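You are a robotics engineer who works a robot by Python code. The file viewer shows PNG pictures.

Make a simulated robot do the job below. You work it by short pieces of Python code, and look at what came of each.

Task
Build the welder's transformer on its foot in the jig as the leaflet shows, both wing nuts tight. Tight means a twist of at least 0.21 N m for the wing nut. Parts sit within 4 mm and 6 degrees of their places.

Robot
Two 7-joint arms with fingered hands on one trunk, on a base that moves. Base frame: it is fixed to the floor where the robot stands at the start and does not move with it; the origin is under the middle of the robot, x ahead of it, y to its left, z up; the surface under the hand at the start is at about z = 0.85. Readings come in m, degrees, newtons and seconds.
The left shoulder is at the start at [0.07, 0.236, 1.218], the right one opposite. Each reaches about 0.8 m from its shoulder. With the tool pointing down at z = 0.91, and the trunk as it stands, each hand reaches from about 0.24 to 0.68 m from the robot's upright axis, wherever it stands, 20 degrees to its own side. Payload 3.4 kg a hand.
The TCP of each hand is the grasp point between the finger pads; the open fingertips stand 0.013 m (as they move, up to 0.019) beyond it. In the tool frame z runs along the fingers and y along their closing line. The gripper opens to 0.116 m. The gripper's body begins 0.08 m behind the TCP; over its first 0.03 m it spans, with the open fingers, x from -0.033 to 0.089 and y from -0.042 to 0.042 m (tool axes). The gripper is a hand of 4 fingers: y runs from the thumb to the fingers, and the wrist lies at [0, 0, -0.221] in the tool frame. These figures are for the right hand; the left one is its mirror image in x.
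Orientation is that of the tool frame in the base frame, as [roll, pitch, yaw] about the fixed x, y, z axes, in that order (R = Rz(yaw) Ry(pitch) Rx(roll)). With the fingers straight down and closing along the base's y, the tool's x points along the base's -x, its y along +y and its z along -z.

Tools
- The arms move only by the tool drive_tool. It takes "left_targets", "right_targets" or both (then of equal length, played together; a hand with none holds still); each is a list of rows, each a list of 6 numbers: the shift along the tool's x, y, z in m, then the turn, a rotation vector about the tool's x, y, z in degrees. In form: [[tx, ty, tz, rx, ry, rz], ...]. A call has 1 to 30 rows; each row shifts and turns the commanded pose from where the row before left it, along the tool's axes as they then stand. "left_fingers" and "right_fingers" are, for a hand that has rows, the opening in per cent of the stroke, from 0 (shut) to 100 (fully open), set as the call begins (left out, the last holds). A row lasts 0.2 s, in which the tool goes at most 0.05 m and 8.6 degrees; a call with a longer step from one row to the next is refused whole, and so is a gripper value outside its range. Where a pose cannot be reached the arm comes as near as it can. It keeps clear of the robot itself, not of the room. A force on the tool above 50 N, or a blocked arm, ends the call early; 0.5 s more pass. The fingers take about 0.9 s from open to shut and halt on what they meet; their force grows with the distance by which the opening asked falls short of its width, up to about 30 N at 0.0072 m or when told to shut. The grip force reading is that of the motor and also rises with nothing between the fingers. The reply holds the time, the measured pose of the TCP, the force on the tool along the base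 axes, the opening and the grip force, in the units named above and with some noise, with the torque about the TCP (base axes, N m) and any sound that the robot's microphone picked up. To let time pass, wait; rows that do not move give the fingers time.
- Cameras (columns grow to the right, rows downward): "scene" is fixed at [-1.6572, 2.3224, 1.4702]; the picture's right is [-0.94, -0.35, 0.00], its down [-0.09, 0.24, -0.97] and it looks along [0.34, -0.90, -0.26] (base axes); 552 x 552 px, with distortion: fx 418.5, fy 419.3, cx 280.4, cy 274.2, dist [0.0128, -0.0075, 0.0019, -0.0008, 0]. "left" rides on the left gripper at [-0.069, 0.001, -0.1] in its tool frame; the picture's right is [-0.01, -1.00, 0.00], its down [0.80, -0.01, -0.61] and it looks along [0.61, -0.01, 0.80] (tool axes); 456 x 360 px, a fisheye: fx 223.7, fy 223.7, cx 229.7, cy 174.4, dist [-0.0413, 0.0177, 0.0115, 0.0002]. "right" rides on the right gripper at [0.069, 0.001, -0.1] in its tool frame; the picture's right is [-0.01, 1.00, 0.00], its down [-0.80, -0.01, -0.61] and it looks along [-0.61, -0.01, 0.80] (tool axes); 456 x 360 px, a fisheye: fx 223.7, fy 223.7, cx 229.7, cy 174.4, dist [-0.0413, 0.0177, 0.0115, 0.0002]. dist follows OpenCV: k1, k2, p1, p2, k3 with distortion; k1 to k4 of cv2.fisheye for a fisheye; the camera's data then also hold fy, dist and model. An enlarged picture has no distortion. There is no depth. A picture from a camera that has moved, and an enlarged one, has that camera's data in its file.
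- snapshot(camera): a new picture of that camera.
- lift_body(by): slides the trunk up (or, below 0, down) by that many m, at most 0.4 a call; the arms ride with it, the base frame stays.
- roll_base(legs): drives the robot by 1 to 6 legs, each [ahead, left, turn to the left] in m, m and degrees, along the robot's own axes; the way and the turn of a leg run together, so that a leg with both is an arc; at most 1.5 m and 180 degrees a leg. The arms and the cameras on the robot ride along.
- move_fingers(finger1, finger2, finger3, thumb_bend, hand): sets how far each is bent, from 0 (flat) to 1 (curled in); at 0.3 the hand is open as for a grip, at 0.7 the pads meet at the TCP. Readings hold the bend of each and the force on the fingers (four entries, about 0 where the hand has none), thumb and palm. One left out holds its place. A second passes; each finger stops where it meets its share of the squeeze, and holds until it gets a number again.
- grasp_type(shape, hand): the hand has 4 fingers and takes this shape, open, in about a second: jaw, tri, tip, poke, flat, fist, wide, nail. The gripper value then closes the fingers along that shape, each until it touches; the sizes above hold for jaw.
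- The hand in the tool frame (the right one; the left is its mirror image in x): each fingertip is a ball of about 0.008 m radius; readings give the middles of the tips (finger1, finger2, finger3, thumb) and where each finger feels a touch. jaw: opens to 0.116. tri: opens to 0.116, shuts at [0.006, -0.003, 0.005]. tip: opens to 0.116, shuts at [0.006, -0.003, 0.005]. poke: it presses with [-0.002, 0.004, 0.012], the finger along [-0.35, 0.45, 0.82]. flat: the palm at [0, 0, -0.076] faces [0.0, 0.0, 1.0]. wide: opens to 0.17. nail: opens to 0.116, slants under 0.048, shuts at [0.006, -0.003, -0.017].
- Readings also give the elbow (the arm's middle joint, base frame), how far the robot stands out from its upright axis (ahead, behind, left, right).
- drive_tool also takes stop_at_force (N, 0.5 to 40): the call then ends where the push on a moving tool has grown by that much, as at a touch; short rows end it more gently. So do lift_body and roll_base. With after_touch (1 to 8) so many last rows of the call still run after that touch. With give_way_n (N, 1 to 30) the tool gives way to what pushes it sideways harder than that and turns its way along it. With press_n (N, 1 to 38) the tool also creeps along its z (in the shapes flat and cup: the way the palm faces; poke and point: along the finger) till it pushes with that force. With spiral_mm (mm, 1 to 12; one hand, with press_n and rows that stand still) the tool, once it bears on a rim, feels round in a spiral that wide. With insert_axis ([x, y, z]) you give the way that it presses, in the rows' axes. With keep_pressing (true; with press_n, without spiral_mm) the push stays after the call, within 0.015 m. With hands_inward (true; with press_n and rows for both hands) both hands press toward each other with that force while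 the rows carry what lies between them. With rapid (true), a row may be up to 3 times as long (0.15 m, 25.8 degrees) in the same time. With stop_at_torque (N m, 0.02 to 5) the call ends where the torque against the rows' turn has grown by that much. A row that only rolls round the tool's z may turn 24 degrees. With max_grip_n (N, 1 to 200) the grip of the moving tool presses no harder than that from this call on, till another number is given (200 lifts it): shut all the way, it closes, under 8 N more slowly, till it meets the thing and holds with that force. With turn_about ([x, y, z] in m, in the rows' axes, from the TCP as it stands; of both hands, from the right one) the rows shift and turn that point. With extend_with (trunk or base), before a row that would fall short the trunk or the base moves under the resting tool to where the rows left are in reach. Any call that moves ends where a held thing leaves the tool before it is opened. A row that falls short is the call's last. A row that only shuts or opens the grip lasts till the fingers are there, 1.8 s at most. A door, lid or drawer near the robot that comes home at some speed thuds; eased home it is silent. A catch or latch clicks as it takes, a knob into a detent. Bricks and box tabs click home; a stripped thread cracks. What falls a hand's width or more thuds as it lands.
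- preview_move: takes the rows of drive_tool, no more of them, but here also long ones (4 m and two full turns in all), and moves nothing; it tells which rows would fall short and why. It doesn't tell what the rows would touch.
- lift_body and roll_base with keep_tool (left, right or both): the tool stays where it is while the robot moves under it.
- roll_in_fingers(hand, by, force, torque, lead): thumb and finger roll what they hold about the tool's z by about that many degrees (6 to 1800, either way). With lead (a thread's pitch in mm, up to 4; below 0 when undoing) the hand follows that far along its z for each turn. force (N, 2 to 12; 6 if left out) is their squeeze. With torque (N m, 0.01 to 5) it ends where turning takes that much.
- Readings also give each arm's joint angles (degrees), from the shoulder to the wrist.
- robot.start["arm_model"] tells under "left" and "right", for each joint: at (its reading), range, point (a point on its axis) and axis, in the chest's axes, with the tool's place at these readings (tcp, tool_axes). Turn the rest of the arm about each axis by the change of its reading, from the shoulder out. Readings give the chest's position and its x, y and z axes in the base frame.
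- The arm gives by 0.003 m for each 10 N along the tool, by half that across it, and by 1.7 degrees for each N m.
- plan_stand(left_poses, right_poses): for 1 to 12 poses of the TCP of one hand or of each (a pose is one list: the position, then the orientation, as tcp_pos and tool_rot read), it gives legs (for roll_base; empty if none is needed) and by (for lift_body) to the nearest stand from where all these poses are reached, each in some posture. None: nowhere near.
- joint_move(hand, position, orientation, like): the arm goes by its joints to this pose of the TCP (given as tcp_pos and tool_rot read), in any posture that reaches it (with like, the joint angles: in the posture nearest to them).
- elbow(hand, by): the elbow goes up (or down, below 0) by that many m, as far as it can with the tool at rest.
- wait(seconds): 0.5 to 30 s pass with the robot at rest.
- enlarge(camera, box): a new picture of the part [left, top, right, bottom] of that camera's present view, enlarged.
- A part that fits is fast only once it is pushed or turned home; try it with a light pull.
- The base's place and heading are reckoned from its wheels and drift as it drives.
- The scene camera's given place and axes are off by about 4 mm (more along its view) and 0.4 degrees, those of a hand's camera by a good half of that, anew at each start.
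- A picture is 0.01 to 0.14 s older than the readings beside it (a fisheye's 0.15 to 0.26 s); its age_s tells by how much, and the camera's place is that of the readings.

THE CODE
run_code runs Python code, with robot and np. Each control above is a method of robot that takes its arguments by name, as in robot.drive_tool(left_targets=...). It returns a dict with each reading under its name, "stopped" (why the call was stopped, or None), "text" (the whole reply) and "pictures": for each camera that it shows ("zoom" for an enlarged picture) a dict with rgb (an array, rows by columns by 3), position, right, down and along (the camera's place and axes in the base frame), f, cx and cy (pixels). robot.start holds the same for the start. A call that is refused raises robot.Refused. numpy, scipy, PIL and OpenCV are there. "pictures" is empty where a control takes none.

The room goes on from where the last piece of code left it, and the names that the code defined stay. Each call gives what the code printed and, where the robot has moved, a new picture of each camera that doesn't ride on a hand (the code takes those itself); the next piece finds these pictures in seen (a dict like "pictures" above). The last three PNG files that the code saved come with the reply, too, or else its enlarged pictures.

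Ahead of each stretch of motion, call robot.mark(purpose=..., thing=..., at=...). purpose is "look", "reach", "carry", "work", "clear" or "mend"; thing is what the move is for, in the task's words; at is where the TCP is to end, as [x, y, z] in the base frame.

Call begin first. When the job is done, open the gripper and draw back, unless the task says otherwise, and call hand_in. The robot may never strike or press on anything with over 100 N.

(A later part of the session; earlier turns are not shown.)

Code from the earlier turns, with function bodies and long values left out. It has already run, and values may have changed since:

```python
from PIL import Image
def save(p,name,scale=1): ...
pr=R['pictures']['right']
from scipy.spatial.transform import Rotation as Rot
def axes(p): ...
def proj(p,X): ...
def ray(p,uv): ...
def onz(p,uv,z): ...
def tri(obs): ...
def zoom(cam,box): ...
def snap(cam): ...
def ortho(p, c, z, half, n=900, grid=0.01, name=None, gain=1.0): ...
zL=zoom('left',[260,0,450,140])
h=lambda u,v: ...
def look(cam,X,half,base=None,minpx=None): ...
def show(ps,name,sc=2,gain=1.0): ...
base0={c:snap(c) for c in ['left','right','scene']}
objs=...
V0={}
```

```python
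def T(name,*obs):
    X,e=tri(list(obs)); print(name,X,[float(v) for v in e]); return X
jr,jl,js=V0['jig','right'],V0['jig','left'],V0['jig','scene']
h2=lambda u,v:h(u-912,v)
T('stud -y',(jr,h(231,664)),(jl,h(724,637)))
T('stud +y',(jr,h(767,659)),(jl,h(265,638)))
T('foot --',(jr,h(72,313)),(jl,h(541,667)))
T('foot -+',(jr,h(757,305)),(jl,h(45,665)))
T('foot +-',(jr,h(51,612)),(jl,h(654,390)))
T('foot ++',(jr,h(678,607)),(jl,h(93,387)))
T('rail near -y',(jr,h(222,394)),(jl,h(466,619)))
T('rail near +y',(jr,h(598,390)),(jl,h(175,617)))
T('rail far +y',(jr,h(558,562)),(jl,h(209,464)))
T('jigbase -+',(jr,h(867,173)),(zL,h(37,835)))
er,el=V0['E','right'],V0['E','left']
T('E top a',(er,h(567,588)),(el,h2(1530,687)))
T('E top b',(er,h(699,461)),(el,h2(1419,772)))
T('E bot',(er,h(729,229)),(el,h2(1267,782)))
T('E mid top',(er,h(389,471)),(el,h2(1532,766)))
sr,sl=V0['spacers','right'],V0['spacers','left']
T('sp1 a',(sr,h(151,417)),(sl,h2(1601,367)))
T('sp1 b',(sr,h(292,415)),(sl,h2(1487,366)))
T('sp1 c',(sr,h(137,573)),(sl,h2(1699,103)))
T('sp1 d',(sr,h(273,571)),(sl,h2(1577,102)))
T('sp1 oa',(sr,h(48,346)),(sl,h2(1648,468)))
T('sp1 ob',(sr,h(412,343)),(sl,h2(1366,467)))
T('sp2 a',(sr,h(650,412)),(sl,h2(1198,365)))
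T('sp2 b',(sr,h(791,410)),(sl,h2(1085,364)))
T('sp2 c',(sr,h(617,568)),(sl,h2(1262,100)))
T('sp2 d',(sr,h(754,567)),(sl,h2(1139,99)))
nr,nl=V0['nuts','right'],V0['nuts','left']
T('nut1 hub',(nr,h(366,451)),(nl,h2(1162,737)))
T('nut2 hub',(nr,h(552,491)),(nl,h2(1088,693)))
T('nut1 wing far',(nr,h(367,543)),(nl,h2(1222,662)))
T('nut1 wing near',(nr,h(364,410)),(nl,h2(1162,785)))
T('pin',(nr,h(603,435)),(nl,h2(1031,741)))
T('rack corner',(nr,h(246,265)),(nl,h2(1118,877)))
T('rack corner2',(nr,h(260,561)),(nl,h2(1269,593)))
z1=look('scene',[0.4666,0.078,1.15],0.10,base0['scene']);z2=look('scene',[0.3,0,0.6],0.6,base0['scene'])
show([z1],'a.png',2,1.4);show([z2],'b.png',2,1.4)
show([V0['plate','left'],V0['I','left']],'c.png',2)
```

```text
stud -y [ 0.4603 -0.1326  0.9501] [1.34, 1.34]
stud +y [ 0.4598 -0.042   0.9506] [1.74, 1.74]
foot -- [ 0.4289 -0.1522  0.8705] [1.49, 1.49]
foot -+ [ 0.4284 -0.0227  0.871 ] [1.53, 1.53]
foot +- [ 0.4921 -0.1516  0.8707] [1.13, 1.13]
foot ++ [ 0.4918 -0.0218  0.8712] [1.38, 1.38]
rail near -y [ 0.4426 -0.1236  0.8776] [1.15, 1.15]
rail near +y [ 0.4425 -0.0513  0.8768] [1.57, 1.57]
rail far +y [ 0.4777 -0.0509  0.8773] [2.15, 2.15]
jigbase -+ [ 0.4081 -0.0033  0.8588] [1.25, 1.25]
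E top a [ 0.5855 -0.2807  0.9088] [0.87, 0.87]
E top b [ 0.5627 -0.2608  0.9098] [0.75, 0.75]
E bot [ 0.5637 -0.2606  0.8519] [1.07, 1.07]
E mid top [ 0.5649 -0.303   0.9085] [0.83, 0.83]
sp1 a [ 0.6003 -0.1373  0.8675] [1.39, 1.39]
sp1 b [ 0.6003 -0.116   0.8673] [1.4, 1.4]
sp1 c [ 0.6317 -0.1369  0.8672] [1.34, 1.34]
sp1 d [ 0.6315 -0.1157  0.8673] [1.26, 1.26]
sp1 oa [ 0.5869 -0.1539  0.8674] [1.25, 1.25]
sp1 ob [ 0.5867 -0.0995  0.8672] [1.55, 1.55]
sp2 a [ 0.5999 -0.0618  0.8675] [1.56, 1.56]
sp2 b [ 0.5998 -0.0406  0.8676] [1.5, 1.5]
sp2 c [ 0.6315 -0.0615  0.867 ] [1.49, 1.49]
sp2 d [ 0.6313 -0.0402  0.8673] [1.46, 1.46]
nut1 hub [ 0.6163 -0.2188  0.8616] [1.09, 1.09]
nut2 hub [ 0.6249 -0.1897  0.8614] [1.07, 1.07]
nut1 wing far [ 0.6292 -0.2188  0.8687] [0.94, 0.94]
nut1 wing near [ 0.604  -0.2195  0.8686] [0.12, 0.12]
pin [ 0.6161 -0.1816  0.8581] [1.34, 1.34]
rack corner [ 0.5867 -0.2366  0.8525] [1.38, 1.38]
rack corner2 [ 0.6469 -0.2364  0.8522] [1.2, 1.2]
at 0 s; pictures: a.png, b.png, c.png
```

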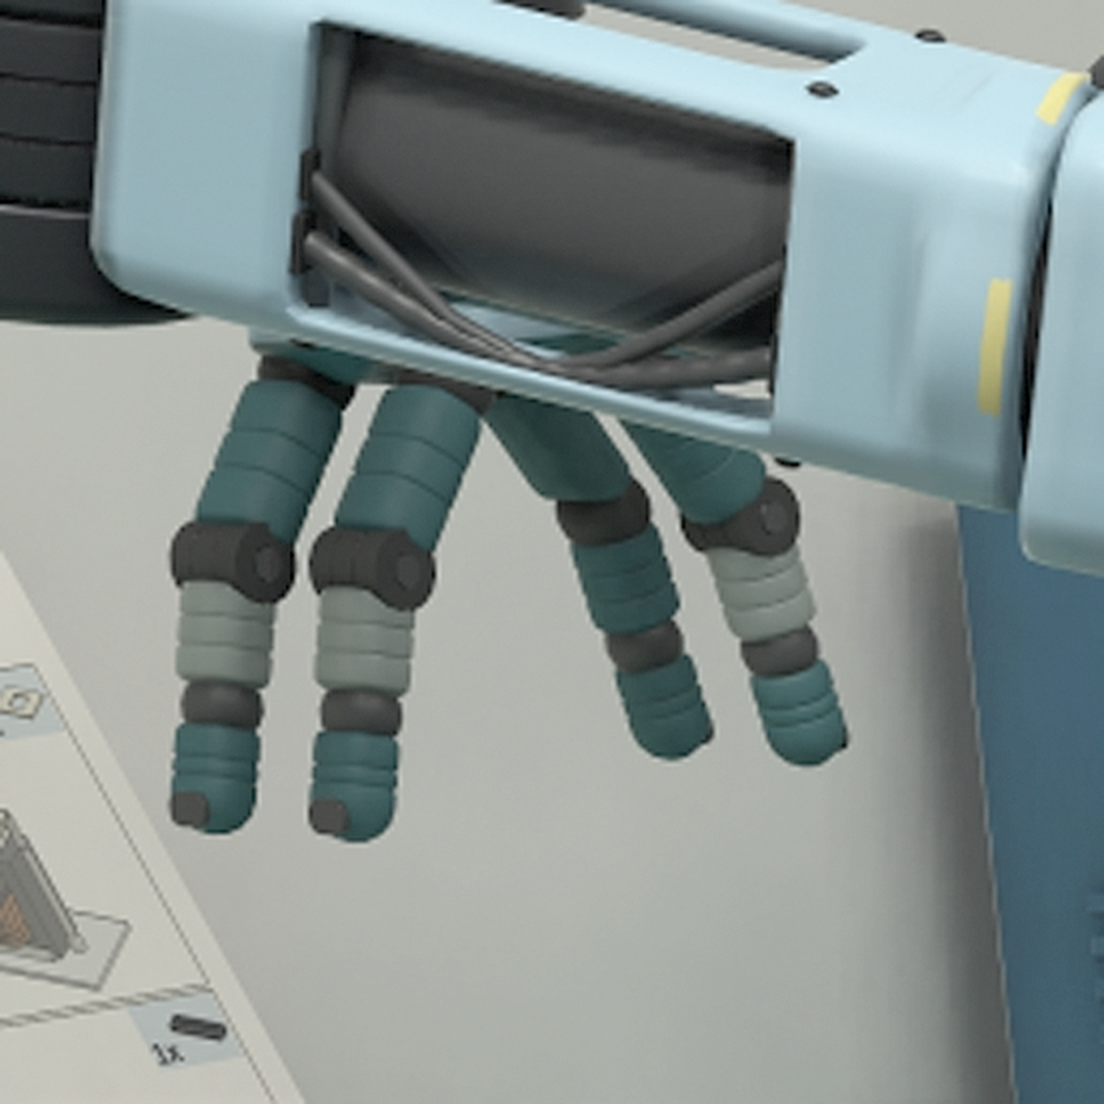

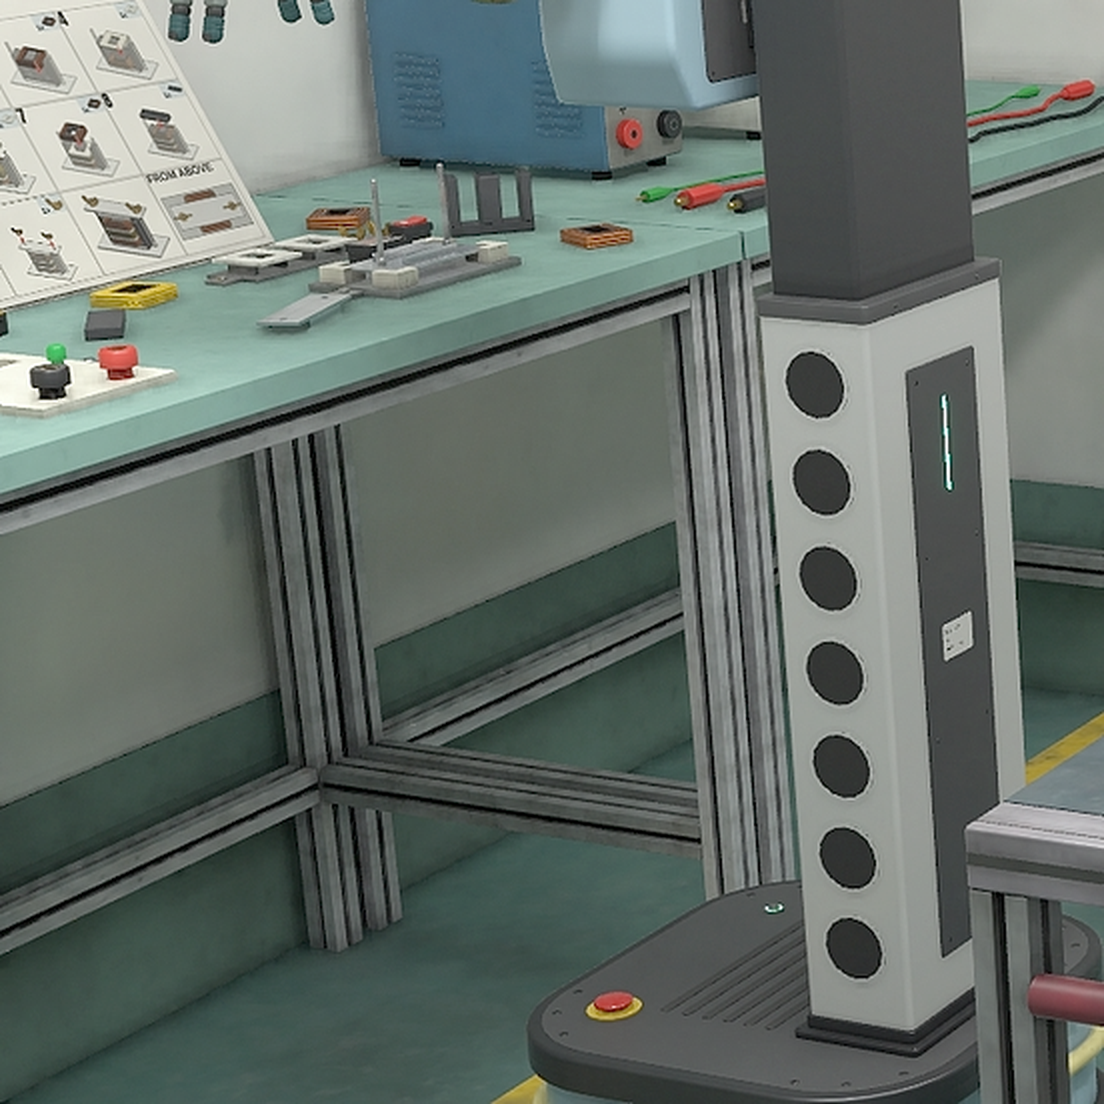

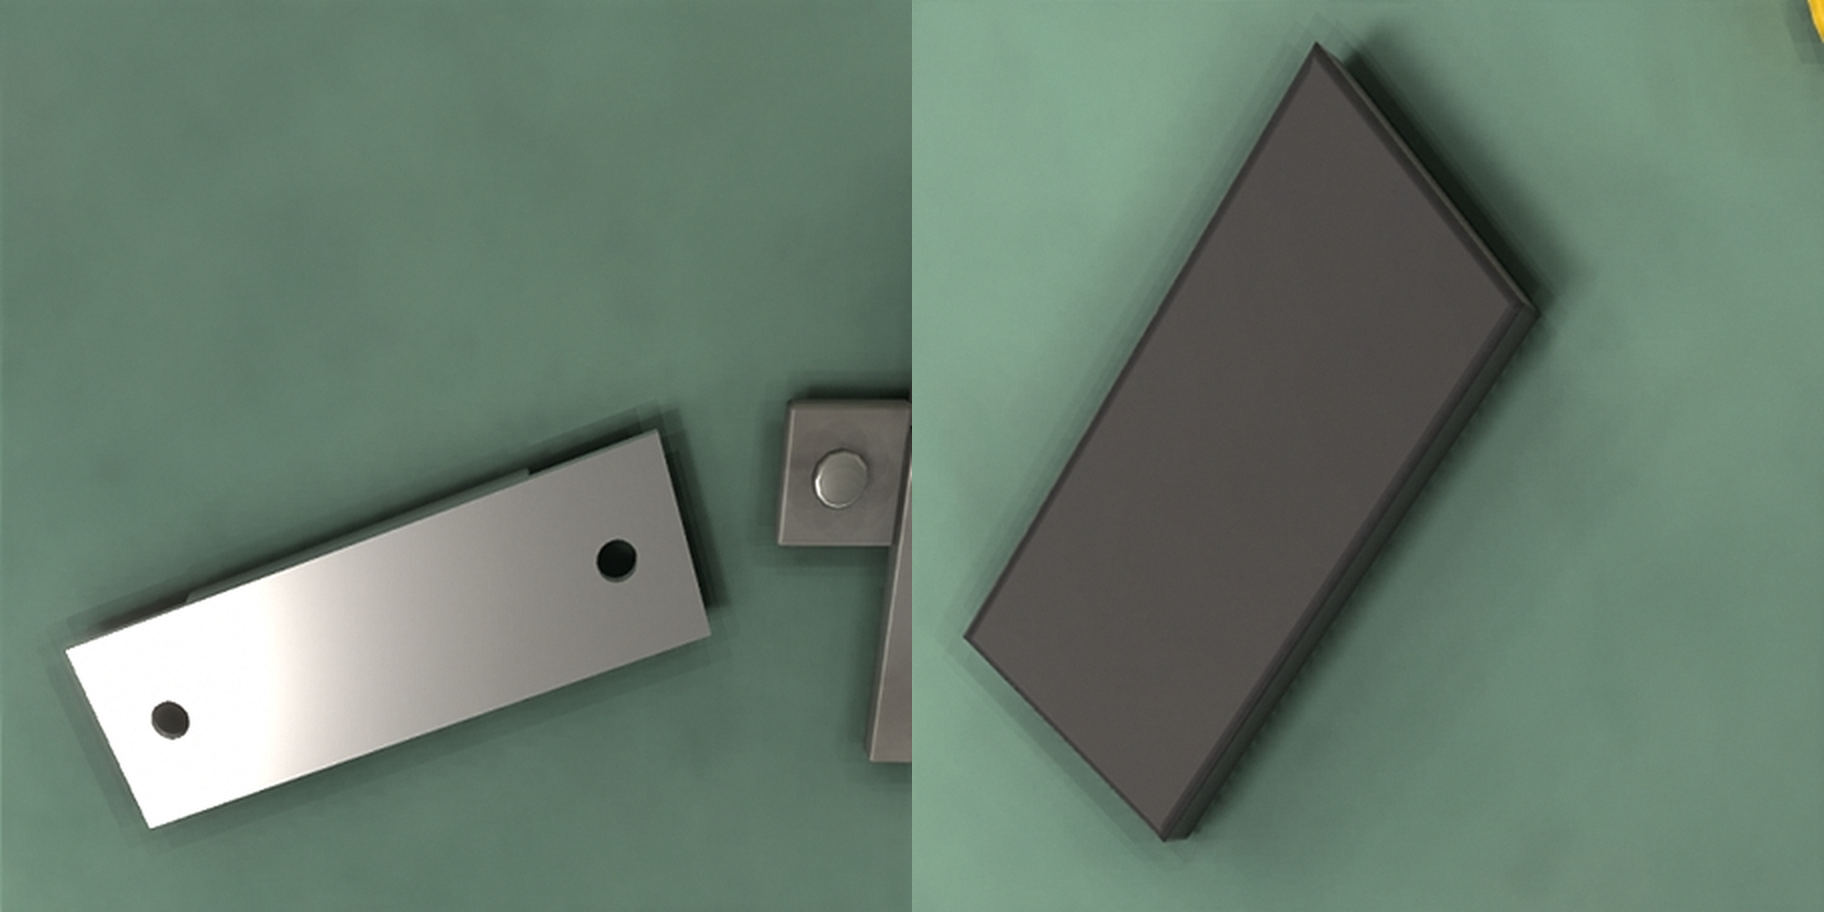

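```python
def rect(name,p,uvs,z):
    P=np.array([onz(p,uv,z) for uv in uvs]); c=P.mean(0)
    e=[P[(i+1)%4]-P[i] for i in range(4)]
    print(name,'c',c,'sides',[round(1000*np.linalg.norm(x),1) for x in e],'ang',[round(np.degrees(np.arctan2(x[1],x[0])),1) for x in e]); return P
rect('E top',er,[h(74,275),h(201,138),h(699,461),h(567,588)],0.909)
rect('E mid top',er,[h(268,396),h(400,266),h(518,340),h(389,471)],0.909)
rect('E leg',er,[h(510,552),h(645,427),h(699,461),h(567,588)],0.909)
ca,cb=V0['coilA','right'],V0['coilB','right']
rect('coilA hole',ca,[h(400,273),h(566,346),h(488,584),h(320,515)],0.862)
rect('coilA bob',ca,[h(374,231),h(603,330),h(505,620),h(283,530)],0.862)
rect('coilA out',ca,[h(293,85),h(738,278),h(583,723),h(160,550)],0.860)
rect('coilB hole',cb,[h2(1325,472),h2(1478,407),h2(1541,481),h2(1393,545)],0.862)
rect('plate',V0['plate','left'],[h(65,651),h(658,431),h(711,635),h(150,829)],0.861)
print(onz(V0['plate','left'],h(170,719),0.861),onz(V0['plate','left'],h(617,560),0.861))
rect('I',V0['I','left'],[h2(1316,43),h2(1526,303),h2(1166,840),h2(964,636)],0.859)
# heights from the scene picture
def hz(p,uv,xy):
    r=ray(p,uv); d=np.array(xy)-p['position'][:2]; t=d@r[:2]/(r[:2]@r[:2]); return (p['position']+t*r)
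for n,uv,xy in [('studtop',(347,389),(0.46,-0.042)),('thread start',(355,466),(0.46,-0.042)),('stud foot',(381,738),(0.46,-0.042)),('E bot',(672,622),(0.5637,-0.2606)),('E yoke',(668,580),(0.5637,-0.2606)),('E top',(652,385),(0.5637,-0.2606))]:
    print(n,hz(js,h(*uv),xy))
show([V0['yellow','left']],'a.png',2)
def Rm(rpy): return Rot.from_euler('xyz',rpy,degrees=True).as_matrix()
def Rdown(yaw): return Rm([180,0,yaw])
print(Rdown(180),Rdown(90))
for tgt in ([0.46,-0.087,0.89],[0.72,-0.29,0.868],[0.62,-0.2,0.868]):
  for yaw in (90,-90,180,0):
    print(tgt,yaw,robot.plan_stand(right_poses=[list(tgt)+[180,0,yaw]])['text'])
```

```text
E top c [ 0.5489 -0.3008  0.909 ] sides [np.float64(28.7), np.float64(78.9), np.float64(29.8), np.float64(79.7)] ang [np.float64(136.5), np.float64(48.7), np.float64(-41.8), np.float64(-132.1)]
E mid top c [ 0.5484 -0.3007  0.909 ] sides [np.float64(29.0), np.float64(18.5), np.float64(29.3), np.float64(19.4)] ang [np.float64(136.0), np.float64(49.7), np.float64(-42.2), np.float64(-131.4)]
E leg c [ 0.5722 -0.2747  0.909 ] sides [np.float64(29.6), np.float64(9.0), np.float64(29.8), np.float64(9.8)] ang [np.float64(136.6), np.float64(49.6), np.float64(-41.8), np.float64(-132.0)]
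coilA hole c [ 0.4137 -0.2916  0.862 ] sides [np.float64(20.3), np.float64(31.0), np.float64(21.2), np.float64(31.2)] ang [np.float64(65.4), np.float64(-23.7), np.float64(-114.1), np.float64(154.6)]
coilA bob c [ 0.4137 -0.2919  0.862 ] sides [np.float64(27.8), np.float64(38.0), np.float64(28.1), np.float64(38.0)] ang [np.float64(65.9), np.float64(-23.9), np.float64(-114.0), np.float64(155.6)]
coilA out c [ 0.4128 -0.2917  0.86  ] sides [np.float64(53.4), np.float64(58.9), np.float64(54.6), np.float64(58.2)] ang [np.float64(66.3), np.float64(-23.4), np.float64(-114.4), np.float64(155.4)]
coilB hole c [ 0.7229 -0.2788  0.862 ] sides [np.float64(31.9), np.float64(20.9), np.float64(31.6), np.float64(21.5)] ang [np.float64(119.8), np.float64(28.1), np.float64(-59.2), np.float64(-151.1)]
plate c [0.4297 0.0937 0.861 ] sides [np.float64(116.2), np.float64(37.2), np.float64(116.0), np.float64(37.1)] ang [np.float64(-70.3), np.float64(-160.5), np.float64(109.7), np.float64(19.8)]
[0.4149 0.136  0.861 ] [0.445  0.0513 0.861 ]
I c [0.5599 0.1922 0.859 ] sides [np.float64(30.1), np.float64(80.3), np.float64(30.1), np.float64(80.1)] ang [np.float64(-136.3), np.float64(132.9), np.float64(43.5), np.float64(-47.1)]
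studtop [ 0.4661 -0.0365  0.9499]
thread start [ 0.466  -0.0366  0.9322]
stud foot [ 0.4662 -0.0364  0.8696]
E bot [ 0.57   -0.2551  0.8495]
E yoke [ 0.57   -0.2551  0.86  ]
E top [ 0.5696 -0.2555  0.9084]
[[-1.  0.  0.]
 [ 0.  1.  0.]
 [ 0.  0. -1.]] [[ 0.  1.  0.]
 [ 1. -0. -0.]
 [ 0.  0. -1.]]
[0.46, -0.087, 0.89] 90 legs: []
by: 0.0
[0.46, -0.087, 0.89] -90 legs: []
by: 0.0
[0.46, -0.087, 0.89] 180 legs: []
by: 0.0
[0.46, -0.087, 0.89] 0 legs: []
by: 0.0
[0.72, -0.29, 0.868] 90 legs: [[0.225, 0.0, 0.0]]
by: 0.0
[0.72, -0.29, 0.868] -90 legs: [[0.225, 0.0, 0.0]]
by: 0.0
[0.72, -0.29, 0.868] 180 legs: [[0.225, 0.0, 0.0]]
by: 0.0
[0.72, -0.29, 0.868] 0 legs: [[0.225, 0.0, 0.0]]
by: 0.0
[0.62, -0.2, 0.868] 90 legs: [[0.15, 0.0, 0.0]]
by: 0.0
[0.62, -0.2, 0.868] -90 legs: [[0.15, 0.0, 0.0]]
by: 0.0
[0.62, -0.2, 0.868] 180 legs: [[0.15, 0.0, 0.0]]
by: 0.0
[0.62, -0.2, 0.868] 0 legs: [[0.15, 0.0, 0.0]]
by: 0.0
at 0 s; pictures: scene, a.png
```

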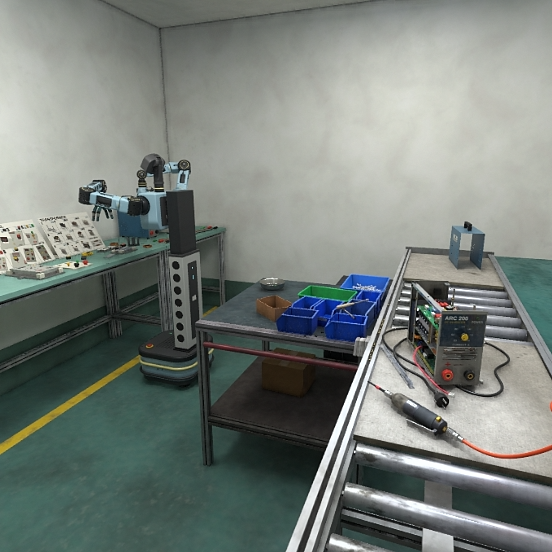

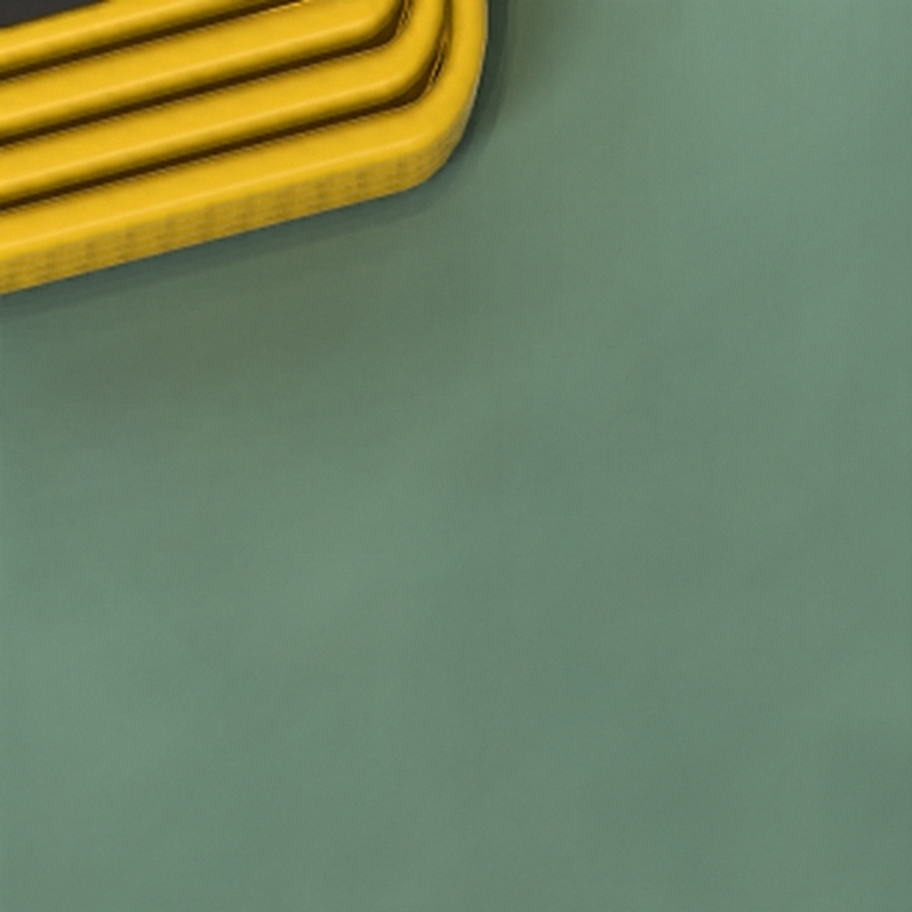

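```python
from scipy.spatial.transform import Slerp
last=dict(robot.start)
def pose(hand,r=None):
    r=r or last
    return np.array(r[hand+'_tcp_pos'],float),Rm(r[hand+'_tool_rot'])
def rows_from(p0,R0,poses):
    rows=[]
    for p,R in poses:
        rows.append([float(v) for v in list(R0.T@(np.array(p)-p0))+list(np.degrees(Rot.from_matrix(R0.T@R).as_rotvec()))]); p0,R0=np.array(p,float),R
    return rows
def prev(hand,wps,shift=(0,0,0)):
    p0,R0=pose(hand)
    rows=rows_from(p0,R0,[(np.array(w[:3])-shift,Rdown(w[3])) for w in wps])
    return robot.preview_move(**{hand+'_targets':rows})
for sh in ([0.10,0,0],[0.13,0,0],[0.16,0,0]):
    sh=np.array(sh)
    w=[(0.549,-0.30,1.0,228),(0.549,-0.30,0.9,228),(0.549,-0.30,1.02,228),(0.46,-0.10,1.02,270),(0.46,-0.10,0.92,270),(0.46,-0.10,1.0,270),(0.414,-0.29,0.98,246),(0.414,-0.29,0.868,246),(0.414,-0.29,0.98,246),(0.46,-0.087,0.98,270),(0.46,-0.087,0.89,270),(0.46,-0.087,0.98,270),(0.616,-0.05,0.98,270),(0.616,-0.05,0.875,270),(0.616,-0.05,0.98,270),(0.723,-0.279,0.96,210),(0.723,-0.279,0.868,210),(0.723,-0.279,0.96,210),(0.62,-0.2,0.96,180),(0.62,-0.2,0.868,180)]
    print(sh,prev('right',w,sh)['text'])
    w=[(0.64,0.11,1.0,280),(0.64,0.11,0.868,280),(0.64,0.11,0.98,280),(0.46,-0.087,0.98,270),(0.46,-0.087,0.91,270),(0.46,-0.087,0.98,270),(0.56,0.19,0.98,313),(0.56,0.19,0.868,313),(0.56,0.19,0.98,313),(0.43,0.094,0.98,290),(0.43,0.094,0.868,290),(0.43,0.094,0.98,290)]
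    print(sh,prev('left',w,sh)['text'])
```

```text
[0.1 0.  0. ] right hand would fall short: row 5, 11, 12, 13, 14, 15, 16, 17, 18, 19, 20 (row 5: joint 1, 2 at its end (1 is at the shoulder); short by 0.019 m and 0.0 degrees; another posture of the arm reaches the last pose; with extend_with the robot looks for a place from which the rows are in reach)
right fingertips at the last pose, as now bent (base frame): [[0.5, -0.133, 0.865], [0.538, -0.133, 0.865], [0.539, -0.265, 0.865], [0.501, -0.265, 0.865]]
[0.1 0.  0. ] every row is in reach
left fingertips at the last pose, as now bent (base frame): [[0.262, 0.088, 0.975], [0.275, 0.053, 0.975], [0.399, 0.098, 0.975], [0.386, 0.134, 0.975]]
[0.13 0.   0.  ] right hand would fall short: row 5, 7, 8, 9, 10, 11, 12, 13, 14, 15, 16, 17, 18, 19, 20 (row 5: joint 1, 2 at its end (1 is at the shoulder); short by 0.01 m and 0.0 degrees; another posture of the arm reaches the last pose; with extend_with the robot looks for a place from which the rows are in reach)
right fingertips at the last pose, as now bent (base frame): [[0.47, -0.133, 0.865], [0.508, -0.133, 0.865], [0.509, -0.265, 0.865], [0.471, -0.265, 0.865]]
[0.13 0.   0.  ] every row is in reach
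left fingertips at the last pose, as now bent (base frame): [[0.232, 0.088, 0.975], [0.245, 0.053, 0.975], [0.369, 0.098, 0.975], [0.356, 0.134, 0.975]]
[0.16 0.   0.  ] right hand would fall short: row 5, 7, 8, 9, 10, 11, 12, 13, 14, 15, 16, 17, 18, 20 (row 5: joint 1, 2 at its end (1 is at the shoulder); short by 0.007 m and 0.0 degrees; another posture of the arm reaches the last pose; with extend_with the robot looks for a place from which the rows are in reach)
right fingertips at the last pose, as now bent (base frame): [[0.44, -0.133, 0.865], [0.478, -0.133, 0.865], [0.479, -0.265, 0.865], [0.441, -0.265, 0.865]]
[0.16 0.   0.  ] every row is in reach
left fingertips at the last pose, as now bent (base frame): [[0.202, 0.088, 0.975], [0.215, 0.053, 0.975], [0.339, 0.098, 0.975], [0.326, 0.134, 0.975]]
at 0 s; pictures: scene
```

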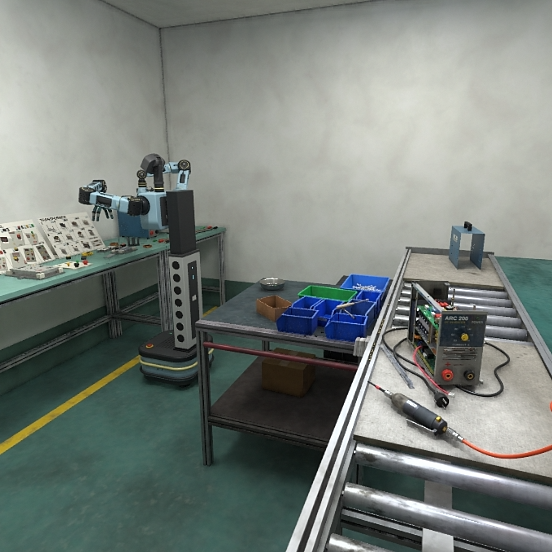

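```python
from scipy.optimize import least_squares
AM=robot.start['arm_model']
def fk(hand,q,chest=np.array([0.0039,-0.0011,1.2194])):
    m=AM[hand]; R=np.eye(3); t=np.zeros(3); pts=[]
    for i in range(7):
        a=np.array(m['axis'][i]);a/=np.linalg.norm(a); c=np.array(m['point'][i])
        pts.append(R@c+t+chest)
        Ri=Rot.from_rotvec(a*np.radians(q[i]-m['at'][i])).as_matrix()
        t=t+R@(c-Ri@c); R=R@Ri
    return R@np.array(m['tcp'])+t+chest, R@np.array(m['tool_axes']).T, pts
def ik(hand,p,R,q0,chest,wmid=0.002,wprev=0.0):
    rg=np.array(AM[hand]['range']); mid=rg.mean(1); hw=(rg[:,1]-rg[:,0])/2
    def f(q):
        P,Q,_=fk(hand,q,chest)
        return np.r_[(P-p),0.3*Rot.from_matrix(Q@R.T).as_rotvec(),wmid*((q-mid)/hw)**3,wprev*(q-q0)/100]
    s=least_squares(f,np.clip(q0,rg[:,0]+.1,rg[:,1]-.1),bounds=(rg[:,0],rg[:,1]))
    P,Q,pts=fk(hand,s.x,chest)
    return s.x,np.linalg.norm(P-p),pts
W=[(0.549,-0.30,1.0,228),(0.549,-0.30,0.9,228),(0.46,-0.10,1.02,270),(0.46,-0.10,0.92,270),(0.414,-0.29,0.98,246),(0.414,-0.29,0.868,246),(0.46,-0.087,0.89,270),(0.616,-0.05,0.98,270),(0.616,-0.05,0.875,270),(0.723,-0.279,0.96,210),(0.723,-0.279,0.868,210),(0.62,-0.2,0.868,180),(0.46,-0.042,0.955,180),(0.46,-0.132,0.955,180)]
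for sh in ([0.12,0,0],[0.15,0,0],[0.15,0,-0.06]):
    ch=np.array([0.0039,-0.0011,1.2194])+sh
    q=np.array([104.6, 27.8, 87.6, 92.3, 76.7, 98.6, 24.2])
    print(sh)
    for w in W:
        q,e,pts=ik('right',np.array(w[:3]),Rdown(w[3]),q,ch)
        print(w,np.round(q),round(e*1000,1),pts[3].round(2))
```

```text
[0.12, 0, 0]
(0.549, -0.3, 1.0, 228) [138. -23. 147. 111.  52.  54.  -9.] 15.7 [ 0.38 -0.14  1.4 ]
(0.549, -0.3, 0.9, 228) [121. -23. 147. 108.  68.  45. -18.] 13.1 [ 0.42 -0.14  1.33]
(0.46, -0.1, 1.02, 270) [149. -23. 147. 130.  62.  65. -68.] 158.8 [ 0.35 -0.14  1.43]
(0.46, -0.1, 0.92, 270) [124. -23. 147. 121.  79.  62. -77.] 156.9 [ 0.42 -0.14  1.34]
(0.414, -0.29, 0.98, 246) [149. -23. 147. 143.  65.  43. -56.] 29.5 [ 0.34 -0.14  1.43]
(0.414, -0.29, 0.868, 246) [119. -23. 147. 135. 100.  45. -78.] 31.1 [ 0.43 -0.14  1.32]
(0.46, -0.087, 0.89, 270) [115. -23. 147. 112.  81.  62. -73.] 163.2 [ 0.43 -0.14  1.31]
(0.616, -0.05, 0.98, 270) [ 88. -23. 147.   2.  33.  97.  22.] 74.0 [ 0.45 -0.14  1.19]
(0.616, -0.05, 0.875, 270) [ 75. -23. 147.   2.  28.  84.  23.] 63.7 [ 0.43 -0.14  1.13]
(0.723, -0.279, 0.96, 210) [103. -20. 126.  57.  61.  72.  32.] 0.0 [ 0.45 -0.16  1.26]
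(0.723, -0.279, 0.868, 210) [ 86. -19. 115.  49.  75.  69.  33.] 0.0 [ 0.46 -0.17  1.19]
(0.62, -0.2, 0.868, 180) [105. -23. 147.  74.  56.  55.  59.] 41.6 [ 0.45 -0.14  1.27]
(0.46, -0.042, 0.955, 180) [128. -23. 147. 118.  74.  68.  20.] 198.6 [ 0.41 -0.14  1.36]
(0.46, -0.132, 0.955, 180) [135. -23. 147. 128.  73.  59.  13.] 136.0 [ 0.39 -0.14  1.38]
[0.15, 0, 0]
(0.549, -0.3, 1.0, 228) [141. -23. 147. 118.  53.  52. -15.] 20.5 [ 0.4  -0.14  1.41]
(0.549, -0.3, 0.9, 228) [123. -23. 147. 115.  72.  45. -26.] 18.4 [ 0.45 -0.14  1.34]
(0.46, -0.1, 1.02, 270) [157. -23. 147. 144.  63.  60. -78.] 157.4 [ 0.34 -0.14  1.45]
(0.46, -0.1, 0.92, 270) [129. -23. 147. 137.  87.  60. -94.] 159.0 [ 0.44 -0.14  1.37]
(0.414, -0.29, 0.98, 246) [149. -23. 147. 144.  63.  43. -55.] 31.4 [ 0.37 -0.14  1.43]
(0.414, -0.29, 0.868, 246) [118. -23. 147. 141. 106.  46. -87.] 30.2 [ 0.46 -0.14  1.32]
(0.46, -0.087, 0.89, 270) [120. -23. 147. 130.  91.  62. -93.] 167.6 [ 0.46 -0.14  1.33]
(0.616, -0.05, 0.98, 270) [ 88. -23. 147.   2.  34.  99.  22.] 93.1 [ 0.48 -0.14  1.19]
(0.616, -0.05, 0.875, 270) [ 75. -23. 147.   2.  29.  86.  23.] 81.5 [ 0.46 -0.14  1.13]
(0.723, -0.279, 0.96, 210) [113. -21. 139.  70.  53.  64.  29.] 0.0 [ 0.47 -0.16  1.3 ]
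(0.723, -0.279, 0.868, 210) [ 98. -21. 133.  64.  62.  59.  28.] 0.0 [ 0.48 -0.16  1.24]
(0.62, -0.2, 0.868, 180) [107. -23. 147.  81.  60.  54.  52.] 54.5 [ 0.47 -0.14  1.27]
(0.46, -0.042, 0.955, 180) [139. -23. 147. 144.  83.  63.  -4.] 200.4 [ 0.41 -0.14  1.4 ]
(0.46, -0.132, 0.955, 180) [140. -23. 147. 142.  79.  56.   0.] 136.1 [ 0.4  -0.14  1.4 ]
[0.15, 0, -0.06]
(0.549, -0.3, 1.0, 228) [151. -23. 147. 117.  43.  59.  -8.] 19.7 [ 0.37 -0.14  1.37]
(0.549, -0.3, 0.9, 228) [134. -23. 147. 117.  61.  48. -20.] 20.2 [ 0.42 -0.14  1.32]
(0.46, -0.1, 1.02, 270) [169. -23. 147. 141.  49.  65. -65.] 157.8 [ 0.29 -0.14  1.41]
(0.46, -0.1, 0.92, 270) [147. -23. 147. 144.  74.  58. -87.] 158.0 [ 0.38 -0.14  1.36]
(0.414, -0.29, 0.98, 246) [167. -23. 147. 144.  41.  48. -38.] 30.7 [ 0.3  -0.14  1.41]
(0.414, -0.29, 0.868, 246) [135. -23. 147. 144.  86.  42. -73.] 29.3 [ 0.42 -0.14  1.33]
(0.46, -0.087, 0.89, 270) [138. -23. 147. 143.  82.  60. -93.] 168.0 [ 0.41 -0.14  1.34]
(0.616, -0.05, 0.98, 270) [ 96. -23. 147.   2.  37. 106.  22.] 93.5 [ 0.48 -0.14  1.16]
(0.616, -0.05, 0.875, 270) [ 82. -23. 147.   2.  32.  94.  22.] 89.7 [ 0.47 -0.14  1.1 ]
(0.723, -0.279, 0.96, 210) [120. -21. 139.  71.  49.  69.  31.] 0.0 [ 0.46 -0.16  1.27]
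(0.723, -0.279, 0.868, 210) [108. -21. 138.  69.  56.  61.  29.] 0.0 [ 0.48 -0.16  1.22]
(0.62, -0.2, 0.868, 180) [117. -23. 147.  85.  56.  60.  52.] 60.3 [ 0.46 -0.14  1.25]
(0.46, -0.042, 0.955, 180) [154. -23. 147. 144.  67.  64.   9.] 198.9 [ 0.36 -0.14  1.38]
(0.46, -0.132, 0.955, 180) [156. -23. 147. 144.  63.  57.  12.] 135.2 [ 0.35 -0.14  1.39]
at 0 s; pictures: none, as the robot has not moved
```

```python
for sh in ([0.12,0,0],[0.15,0,0],[0.13,-0.03,-0.05]):
    ch=np.array([0.0039,-0.0011,1.2194])+sh
    q=np.array([104.6, 27.8, -87.6, 92.3, -76.7, 98.6, 24.2])
    print(sh)
    for w in W:
        q,e,pts=ik('right',np.array(w[:3]),Rdown(w[3]),q,ch)
        print(w,np.round(q),round(e*1000,1),pts[3].round(2))
print('start branch')
for sh in ([0.13,0,0],[0.13,0,-0.12]):
    ch=np.array([0.0039,-0.0011,1.2194])+sh
    q=np.array(AM['right']['at'])
    print(sh)
    for w in W:
        q,e,pts=ik('right',np.array(w[:3]),Rdown(w[3]),q,ch)
        print(w,np.round(q),round(e*1000,1),pts[3].round(2))
```

```text
[0.12, 0, 0]
(0.549, -0.3, 1.0, 228) [ 93.  71. -93. 114. -89.  89.  85.] 0.0 [ 0.31 -0.49  1.22]
(0.549, -0.3, 0.9, 228) [  72.   69.  -87.  111. -101.   79.   85.] 0.0 [ 0.31 -0.48  1.18]
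(0.46, -0.1, 1.02, 270) [ 107.   42. -102.  129.  -80.   82.   85.] 0.0 [ 0.41 -0.4   1.28]
(0.46, -0.1, 0.92, 270) [  87.   41. -103.  127. -101.   79.   87.] 0.0 [ 0.42 -0.4   1.2 ]
(0.414, -0.29, 0.98, 246) [  0. 109.  -9. 144. -85.  70.  75.] 3.0 [ 0.22 -0.5   1.3 ]
(0.414, -0.29, 0.868, 246) [  31.   86.  -61.  138. -115.   73.   78.] 0.0 [ 0.23 -0.51  1.19]
(0.46, -0.087, 0.89, 270) [  82.   38. -104.  123. -106.   78.   88.] 0.0 [ 0.42 -0.38  1.18]
(0.616, -0.05, 0.98, 270) [  96.   20. -102.   85.  -83.   81.   63.] 0.0 [ 0.46 -0.31  1.24]
(0.616, -0.05, 0.875, 270) [  81.   19. -100.   80.  -96.   76.   62.] 0.0 [ 0.45 -0.3   1.17]
(0.723, -0.279, 0.96, 210) [ 89.  34. -97.  57. -87.  84.  82.] 0.0 [ 0.43 -0.37  1.21]
(0.723, -0.279, 0.868, 210) [ 77.  30. -92.  49. -93.  76.  79.] 0.0 [ 0.44 -0.35  1.16]
(0.62, -0.2, 0.868, 180) [  75.   43.  -92.   90. -101.   77.  138.] 0.0 [ 0.4  -0.4   1.16]
(0.46, -0.042, 0.955, 180) [  49.   23.  -62.  121. -119.  115.  172.] 1.7 [ 0.4  -0.32  1.06]
(0.46, -0.132, 0.955, 180) [ 88.  50. -97. 131. -97.  85. 172.] 0.0 [ 0.39 -0.43  1.21]
[0.15, 0, 0]
(0.549, -0.3, 1.0, 228) [ 89.  76. -89. 121. -90.  90.  87.] 0.0 [ 0.31 -0.5   1.22]
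(0.549, -0.3, 0.9, 228) [  67.   73.  -84.  118. -103.   80.   87.] 0.0 [ 0.32 -0.49  1.18]
(0.46, -0.1, 1.02, 270) [ 108.   43. -101.  135.  -80.   82.   90.] 0.0 [ 0.43 -0.4   1.28]
(0.46, -0.1, 0.92, 270) [  87.   42. -104.  132. -103.   80.   92.] 0.0 [ 0.44 -0.4   1.2 ]
(0.414, -0.29, 0.98, 246) [ 50.  95. -56. 144. -90.  85.  74.] 21.7 [ 0.23 -0.51  1.23]
(0.414, -0.29, 0.868, 246) [  10.   92.  -44.  143. -118.   69.   81.] 0.0 [ 0.24 -0.51  1.21]
(0.46, -0.087, 0.89, 270) [  82.   38. -105.  129. -108.   79.   93.] 0.0 [ 0.45 -0.38  1.18]
(0.616, -0.05, 0.98, 270) [  97.   23. -102.   94.  -84.   80.   69.] 0.0 [ 0.48 -0.32  1.25]
(0.616, -0.05, 0.875, 270) [  81.   22. -101.   88.  -98.   76.   68.] 0.0 [ 0.48 -0.31  1.17]
(0.723, -0.279, 0.96, 210) [ 90.  42. -97.  70. -88.  83.  88.] 0.0 [ 0.44 -0.4   1.22]
(0.723, -0.279, 0.868, 210) [ 77.  38. -93.  64. -95.  76.  86.] 0.0 [ 0.45 -0.38  1.17]
(0.62, -0.2, 0.868, 180) [  72.   47.  -91.   98. -104.   78.  143.] 0.0 [ 0.42 -0.42  1.16]
(0.46, -0.042, 0.955, 180) [  45.   24.  -61.  126. -121.  115.  172.] 12.6 [ 0.41 -0.33  1.05]
(0.46, -0.132, 0.955, 180) [  54.   48.  -65.  137. -109.  104.  172.] 0.1 [ 0.39 -0.42  1.11]
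[0.13, -0.03, -0.05]
(0.549, -0.3, 1.0, 228) [105.  68. -97. 116. -82.  93.  91.] 0.0 [ 0.33 -0.51  1.2 ]
(0.549, -0.3, 0.9, 228) [ 83.  68. -92. 117. -96.  84.  91.] 0.0 [ 0.33 -0.51  1.15]
(0.46, -0.1, 1.02, 270) [ 116.   35. -100.  126.  -69.   83.   87.] 0.0 [ 0.42 -0.4   1.27]
(0.46, -0.1, 0.92, 270) [  99.   34. -104.  127.  -89.   79.   92.] 0.0 [ 0.44 -0.4   1.2 ]
(0.414, -0.29, 0.98, 246) [ 79.  85. -70. 144. -82.  96.  83.] 11.7 [ 0.25 -0.54  1.17]
(0.414, -0.29, 0.868, 246) [  47.   84.  -67.  144. -108.   82.   84.] 3.9 [ 0.25 -0.54  1.14]
(0.46, -0.087, 0.89, 270) [  93.   31. -105.  124.  -95.   78.   93.] 0.0 [ 0.45 -0.38  1.18]
(0.616, -0.05, 0.98, 270) [ 104.   16. -102.   83.  -76.   83.   66.] 0.0 [ 0.47 -0.31  1.23]
(0.616, -0.05, 0.875, 270) [  88.   15. -101.   82.  -90.   79.   67.] 0.0 [ 0.47 -0.31  1.16]
(0.723, -0.279, 0.96, 210) [  97.   34. -100.   63.  -82.   87.   88.] 0.0 [ 0.44 -0.4   1.19]
(0.723, -0.279, 0.868, 210) [ 84.  33. -95.  60. -90.  80.  87.] 0.0 [ 0.44 -0.39  1.14]
(0.62, -0.2, 0.868, 180) [ 84.  41. -97.  95. -95.  80. 144.] 0.0 [ 0.42 -0.43  1.14]
(0.46, -0.042, 0.955, 180) [ 140.    5. -129.  119.  -48.   48.  169.] 0.0 [ 0.39 -0.27  1.37]
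(0.46, -0.132, 0.955, 180) [ 130.   33. -126.  131.  -70.   61.  172.] 0.0 [ 0.4  -0.4   1.31]
start branch
[0.13, 0, 0]
(0.549, -0.3, 1.0, 228) [-35. 123.  25. 116. -71.  66.  82.] 0.0 [ 0.31 -0.46  1.34]
(0.549, -0.3, 0.9, 228) [-52. 128.  23. 113. -79.  51.  86.] 0.0 [ 0.36 -0.44  1.31]
(0.46, -0.1, 1.02, 270) [-52. 145.  59. 131. -70.  66.  82.] 0.0 [ 0.4  -0.38  1.36]
(0.46, -0.1, 0.92, 270) [-66. 147.  52. 130. -89.  58.  90.] 5.9 [ 0.43 -0.37  1.3 ]
(0.414, -0.29, 0.98, 246) [  7. 103. -15. 144. -87.  76.  75.] 9.2 [ 0.22 -0.5   1.28]
(0.414, -0.29, 0.868, 246) [  24.   88.  -56.  139. -116.   72.   79.] 0.0 [ 0.23 -0.51  1.2 ]
(0.46, -0.087, 0.89, 270) [  82.   38. -104.  125. -106.   78.   90.] 0.0 [ 0.43 -0.38  1.18]
(0.616, -0.05, 0.98, 270) [  97.   21. -102.   88.  -83.   81.   65.] 0.0 [ 0.46 -0.31  1.25]
(0.616, -0.05, 0.875, 270) [  81.   20. -100.   83.  -97.   76.   64.] 0.0 [ 0.46 -0.3   1.17]
(0.723, -0.279, 0.96, 210) [ 89.  37. -97.  62. -87.  83.  85.] 0.0 [ 0.44 -0.38  1.21]
(0.723, -0.279, 0.868, 210) [ 77.  33. -92.  54. -93.  76.  82.] 0.0 [ 0.44 -0.36  1.16]
(0.62, -0.2, 0.868, 180) [  74.   44.  -92.   93. -102.   78.  140.] 0.0 [ 0.41 -0.41  1.16]
(0.46, -0.042, 0.955, 180) [  48.   23.  -62.  123. -120.  115.  172.] 5.5 [ 0.4  -0.32  1.05]
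(0.46, -0.132, 0.955, 180) [  73.   50.  -82.  133. -102.   93.  172.] 0.0 [ 0.39 -0.43  1.16]
[0.13, 0, -0.12]
(0.549, -0.3, 1.0, 228) [-22. 124.  31. 111. -59.  83.  77.] 0.0 [ 0.29 -0.45  1.25]
(0.549, -0.3, 0.9, 228) [-33. 123.  26. 116. -69.  69.  81.] 0.0 [ 0.31 -0.46  1.22]
(0.46, -0.1, 1.02, 270) [-37. 142.  66. 123. -50.  80.  73.] 0.0 [ 0.35 -0.38  1.28]
(0.46, -0.1, 0.92, 270) [-49. 144.  60. 130. -66.  68.  81.] 0.0 [ 0.39 -0.38  1.24]
(0.414, -0.29, 0.98, 246) [ 24. 117.  -4. 142. -58.  83.  67.] 0.0 [ 0.18 -0.48  1.22]
(0.414, -0.29, 0.868, 246) [  6. 106. -13. 144. -84.  74.  74.] 9.6 [ 0.22 -0.5   1.17]
(0.46, -0.087, 0.89, 270) [-55. 147.  61. 129. -72.  66.  85.] 0.0 [ 0.41 -0.36  1.23]
(0.616, -0.05, 0.98, 270) [-66. 147.  79.  99. -70.  84.  64.] 39.0 [ 0.43 -0.36  1.19]
(0.616, -0.05, 0.875, 270) [-66. 147.  63. 105. -74.  67.  65.] 48.7 [ 0.43 -0.36  1.19]
(0.723, -0.279, 0.96, 210) [-66. 147.  60.  60. -65.  87.  81.] 1.2 [ 0.43 -0.36  1.19]
(0.723, -0.279, 0.868, 210) [-66. 147.  45.  69. -58.  69.  82.] 10.5 [ 0.43 -0.37  1.18]
(0.62, -0.2, 0.868, 180) [-58. 143.  46.  99. -66.  65. 136.] 0.0 [ 0.41 -0.38  1.21]
(0.46, -0.042, 0.955, 180) [-56. 147.  74. 123. -63.  76. 172.] 17.1 [ 0.41 -0.36  1.23]
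(0.46, -0.132, 0.955, 180) [-35. 140.  52. 132. -56.  68. 161.] 0.0 [ 0.34 -0.4   1.27]
at 0 s; pictures: none, as the robot has not moved
```

```python
ch=np.array([0.0039+0.115,-0.0011,1.2194])
Ec=np.array([0.5489,-0.3008]); yawE=228.0
ux=np.array([np.cos(np.radians(yawE)),np.sin(np.radians(yawE))])
tE=np.r_[Ec+0.0165*ux,0.975]
q1,e,pts=ik('right',tE,Rdown(yawE),np.array([90,65,-92,110,-90,88,85.]),ch); print(tE,q1,e)
q0=np.array(AM['right']['at'])
for s in np.linspace(0,1,9):
    P,Q,pts=fk('right',q0+(q1-q0)*s,ch); print(round(s,2),P.round(3),Q[:,2].round(2),pts[3].round(2))
# welder and leaflet corners
print(onz(pr,h(152,432),1.05), onz(pr,h(55,480),1.05))
z=look('scene',[0.7,-0.4,0.98],0.3,base0['scene']);show([z],'a.png',2,1.2)
```

```text
[ 0.5379 -0.3131  0.975 ] [ 85.2648  73.5146 -89.0901 114.6005 -92.6202  87.3537  83.1251] 4.3345234419696956e-06
0.0 [ 0.464 -0.214  1.176] [ 0.  0. -1.] [ 0.22 -0.4   1.44]
0.12 [ 0.479 -0.285  1.183] [ 0.09  0.04 -1.  ] [ 0.19 -0.43  1.41]
0.25 [ 0.481 -0.341  1.17 ] [ 0.14  0.09 -0.99] [ 0.16 -0.46  1.37]
0.38 [ 0.482 -0.376  1.14 ] [ 0.15  0.15 -0.98] [ 0.15 -0.49  1.33]
0.5 [ 0.486 -0.387  1.1  ] [ 0.14  0.2  -0.97] [ 0.16 -0.5   1.29]
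0.62 [ 0.496 -0.377  1.058] [ 0.1   0.23 -0.97] [ 0.18 -0.51  1.25]
0.75 [ 0.508 -0.355  1.022] [ 0.05  0.21 -0.98] [ 0.21 -0.51  1.22]
0.88 [ 0.523 -0.331  0.994] [ 0.01  0.14 -0.99] [ 0.25 -0.5   1.21]
1.0 [ 0.538 -0.313  0.975] [ 0.  0. -1.] [ 0.29 -0.49  1.21]
[ 0.5468 -0.5051  1.05  ] [ 0.6808 -0.7945  1.05  ]
at 0 s; pictures: a.png
```

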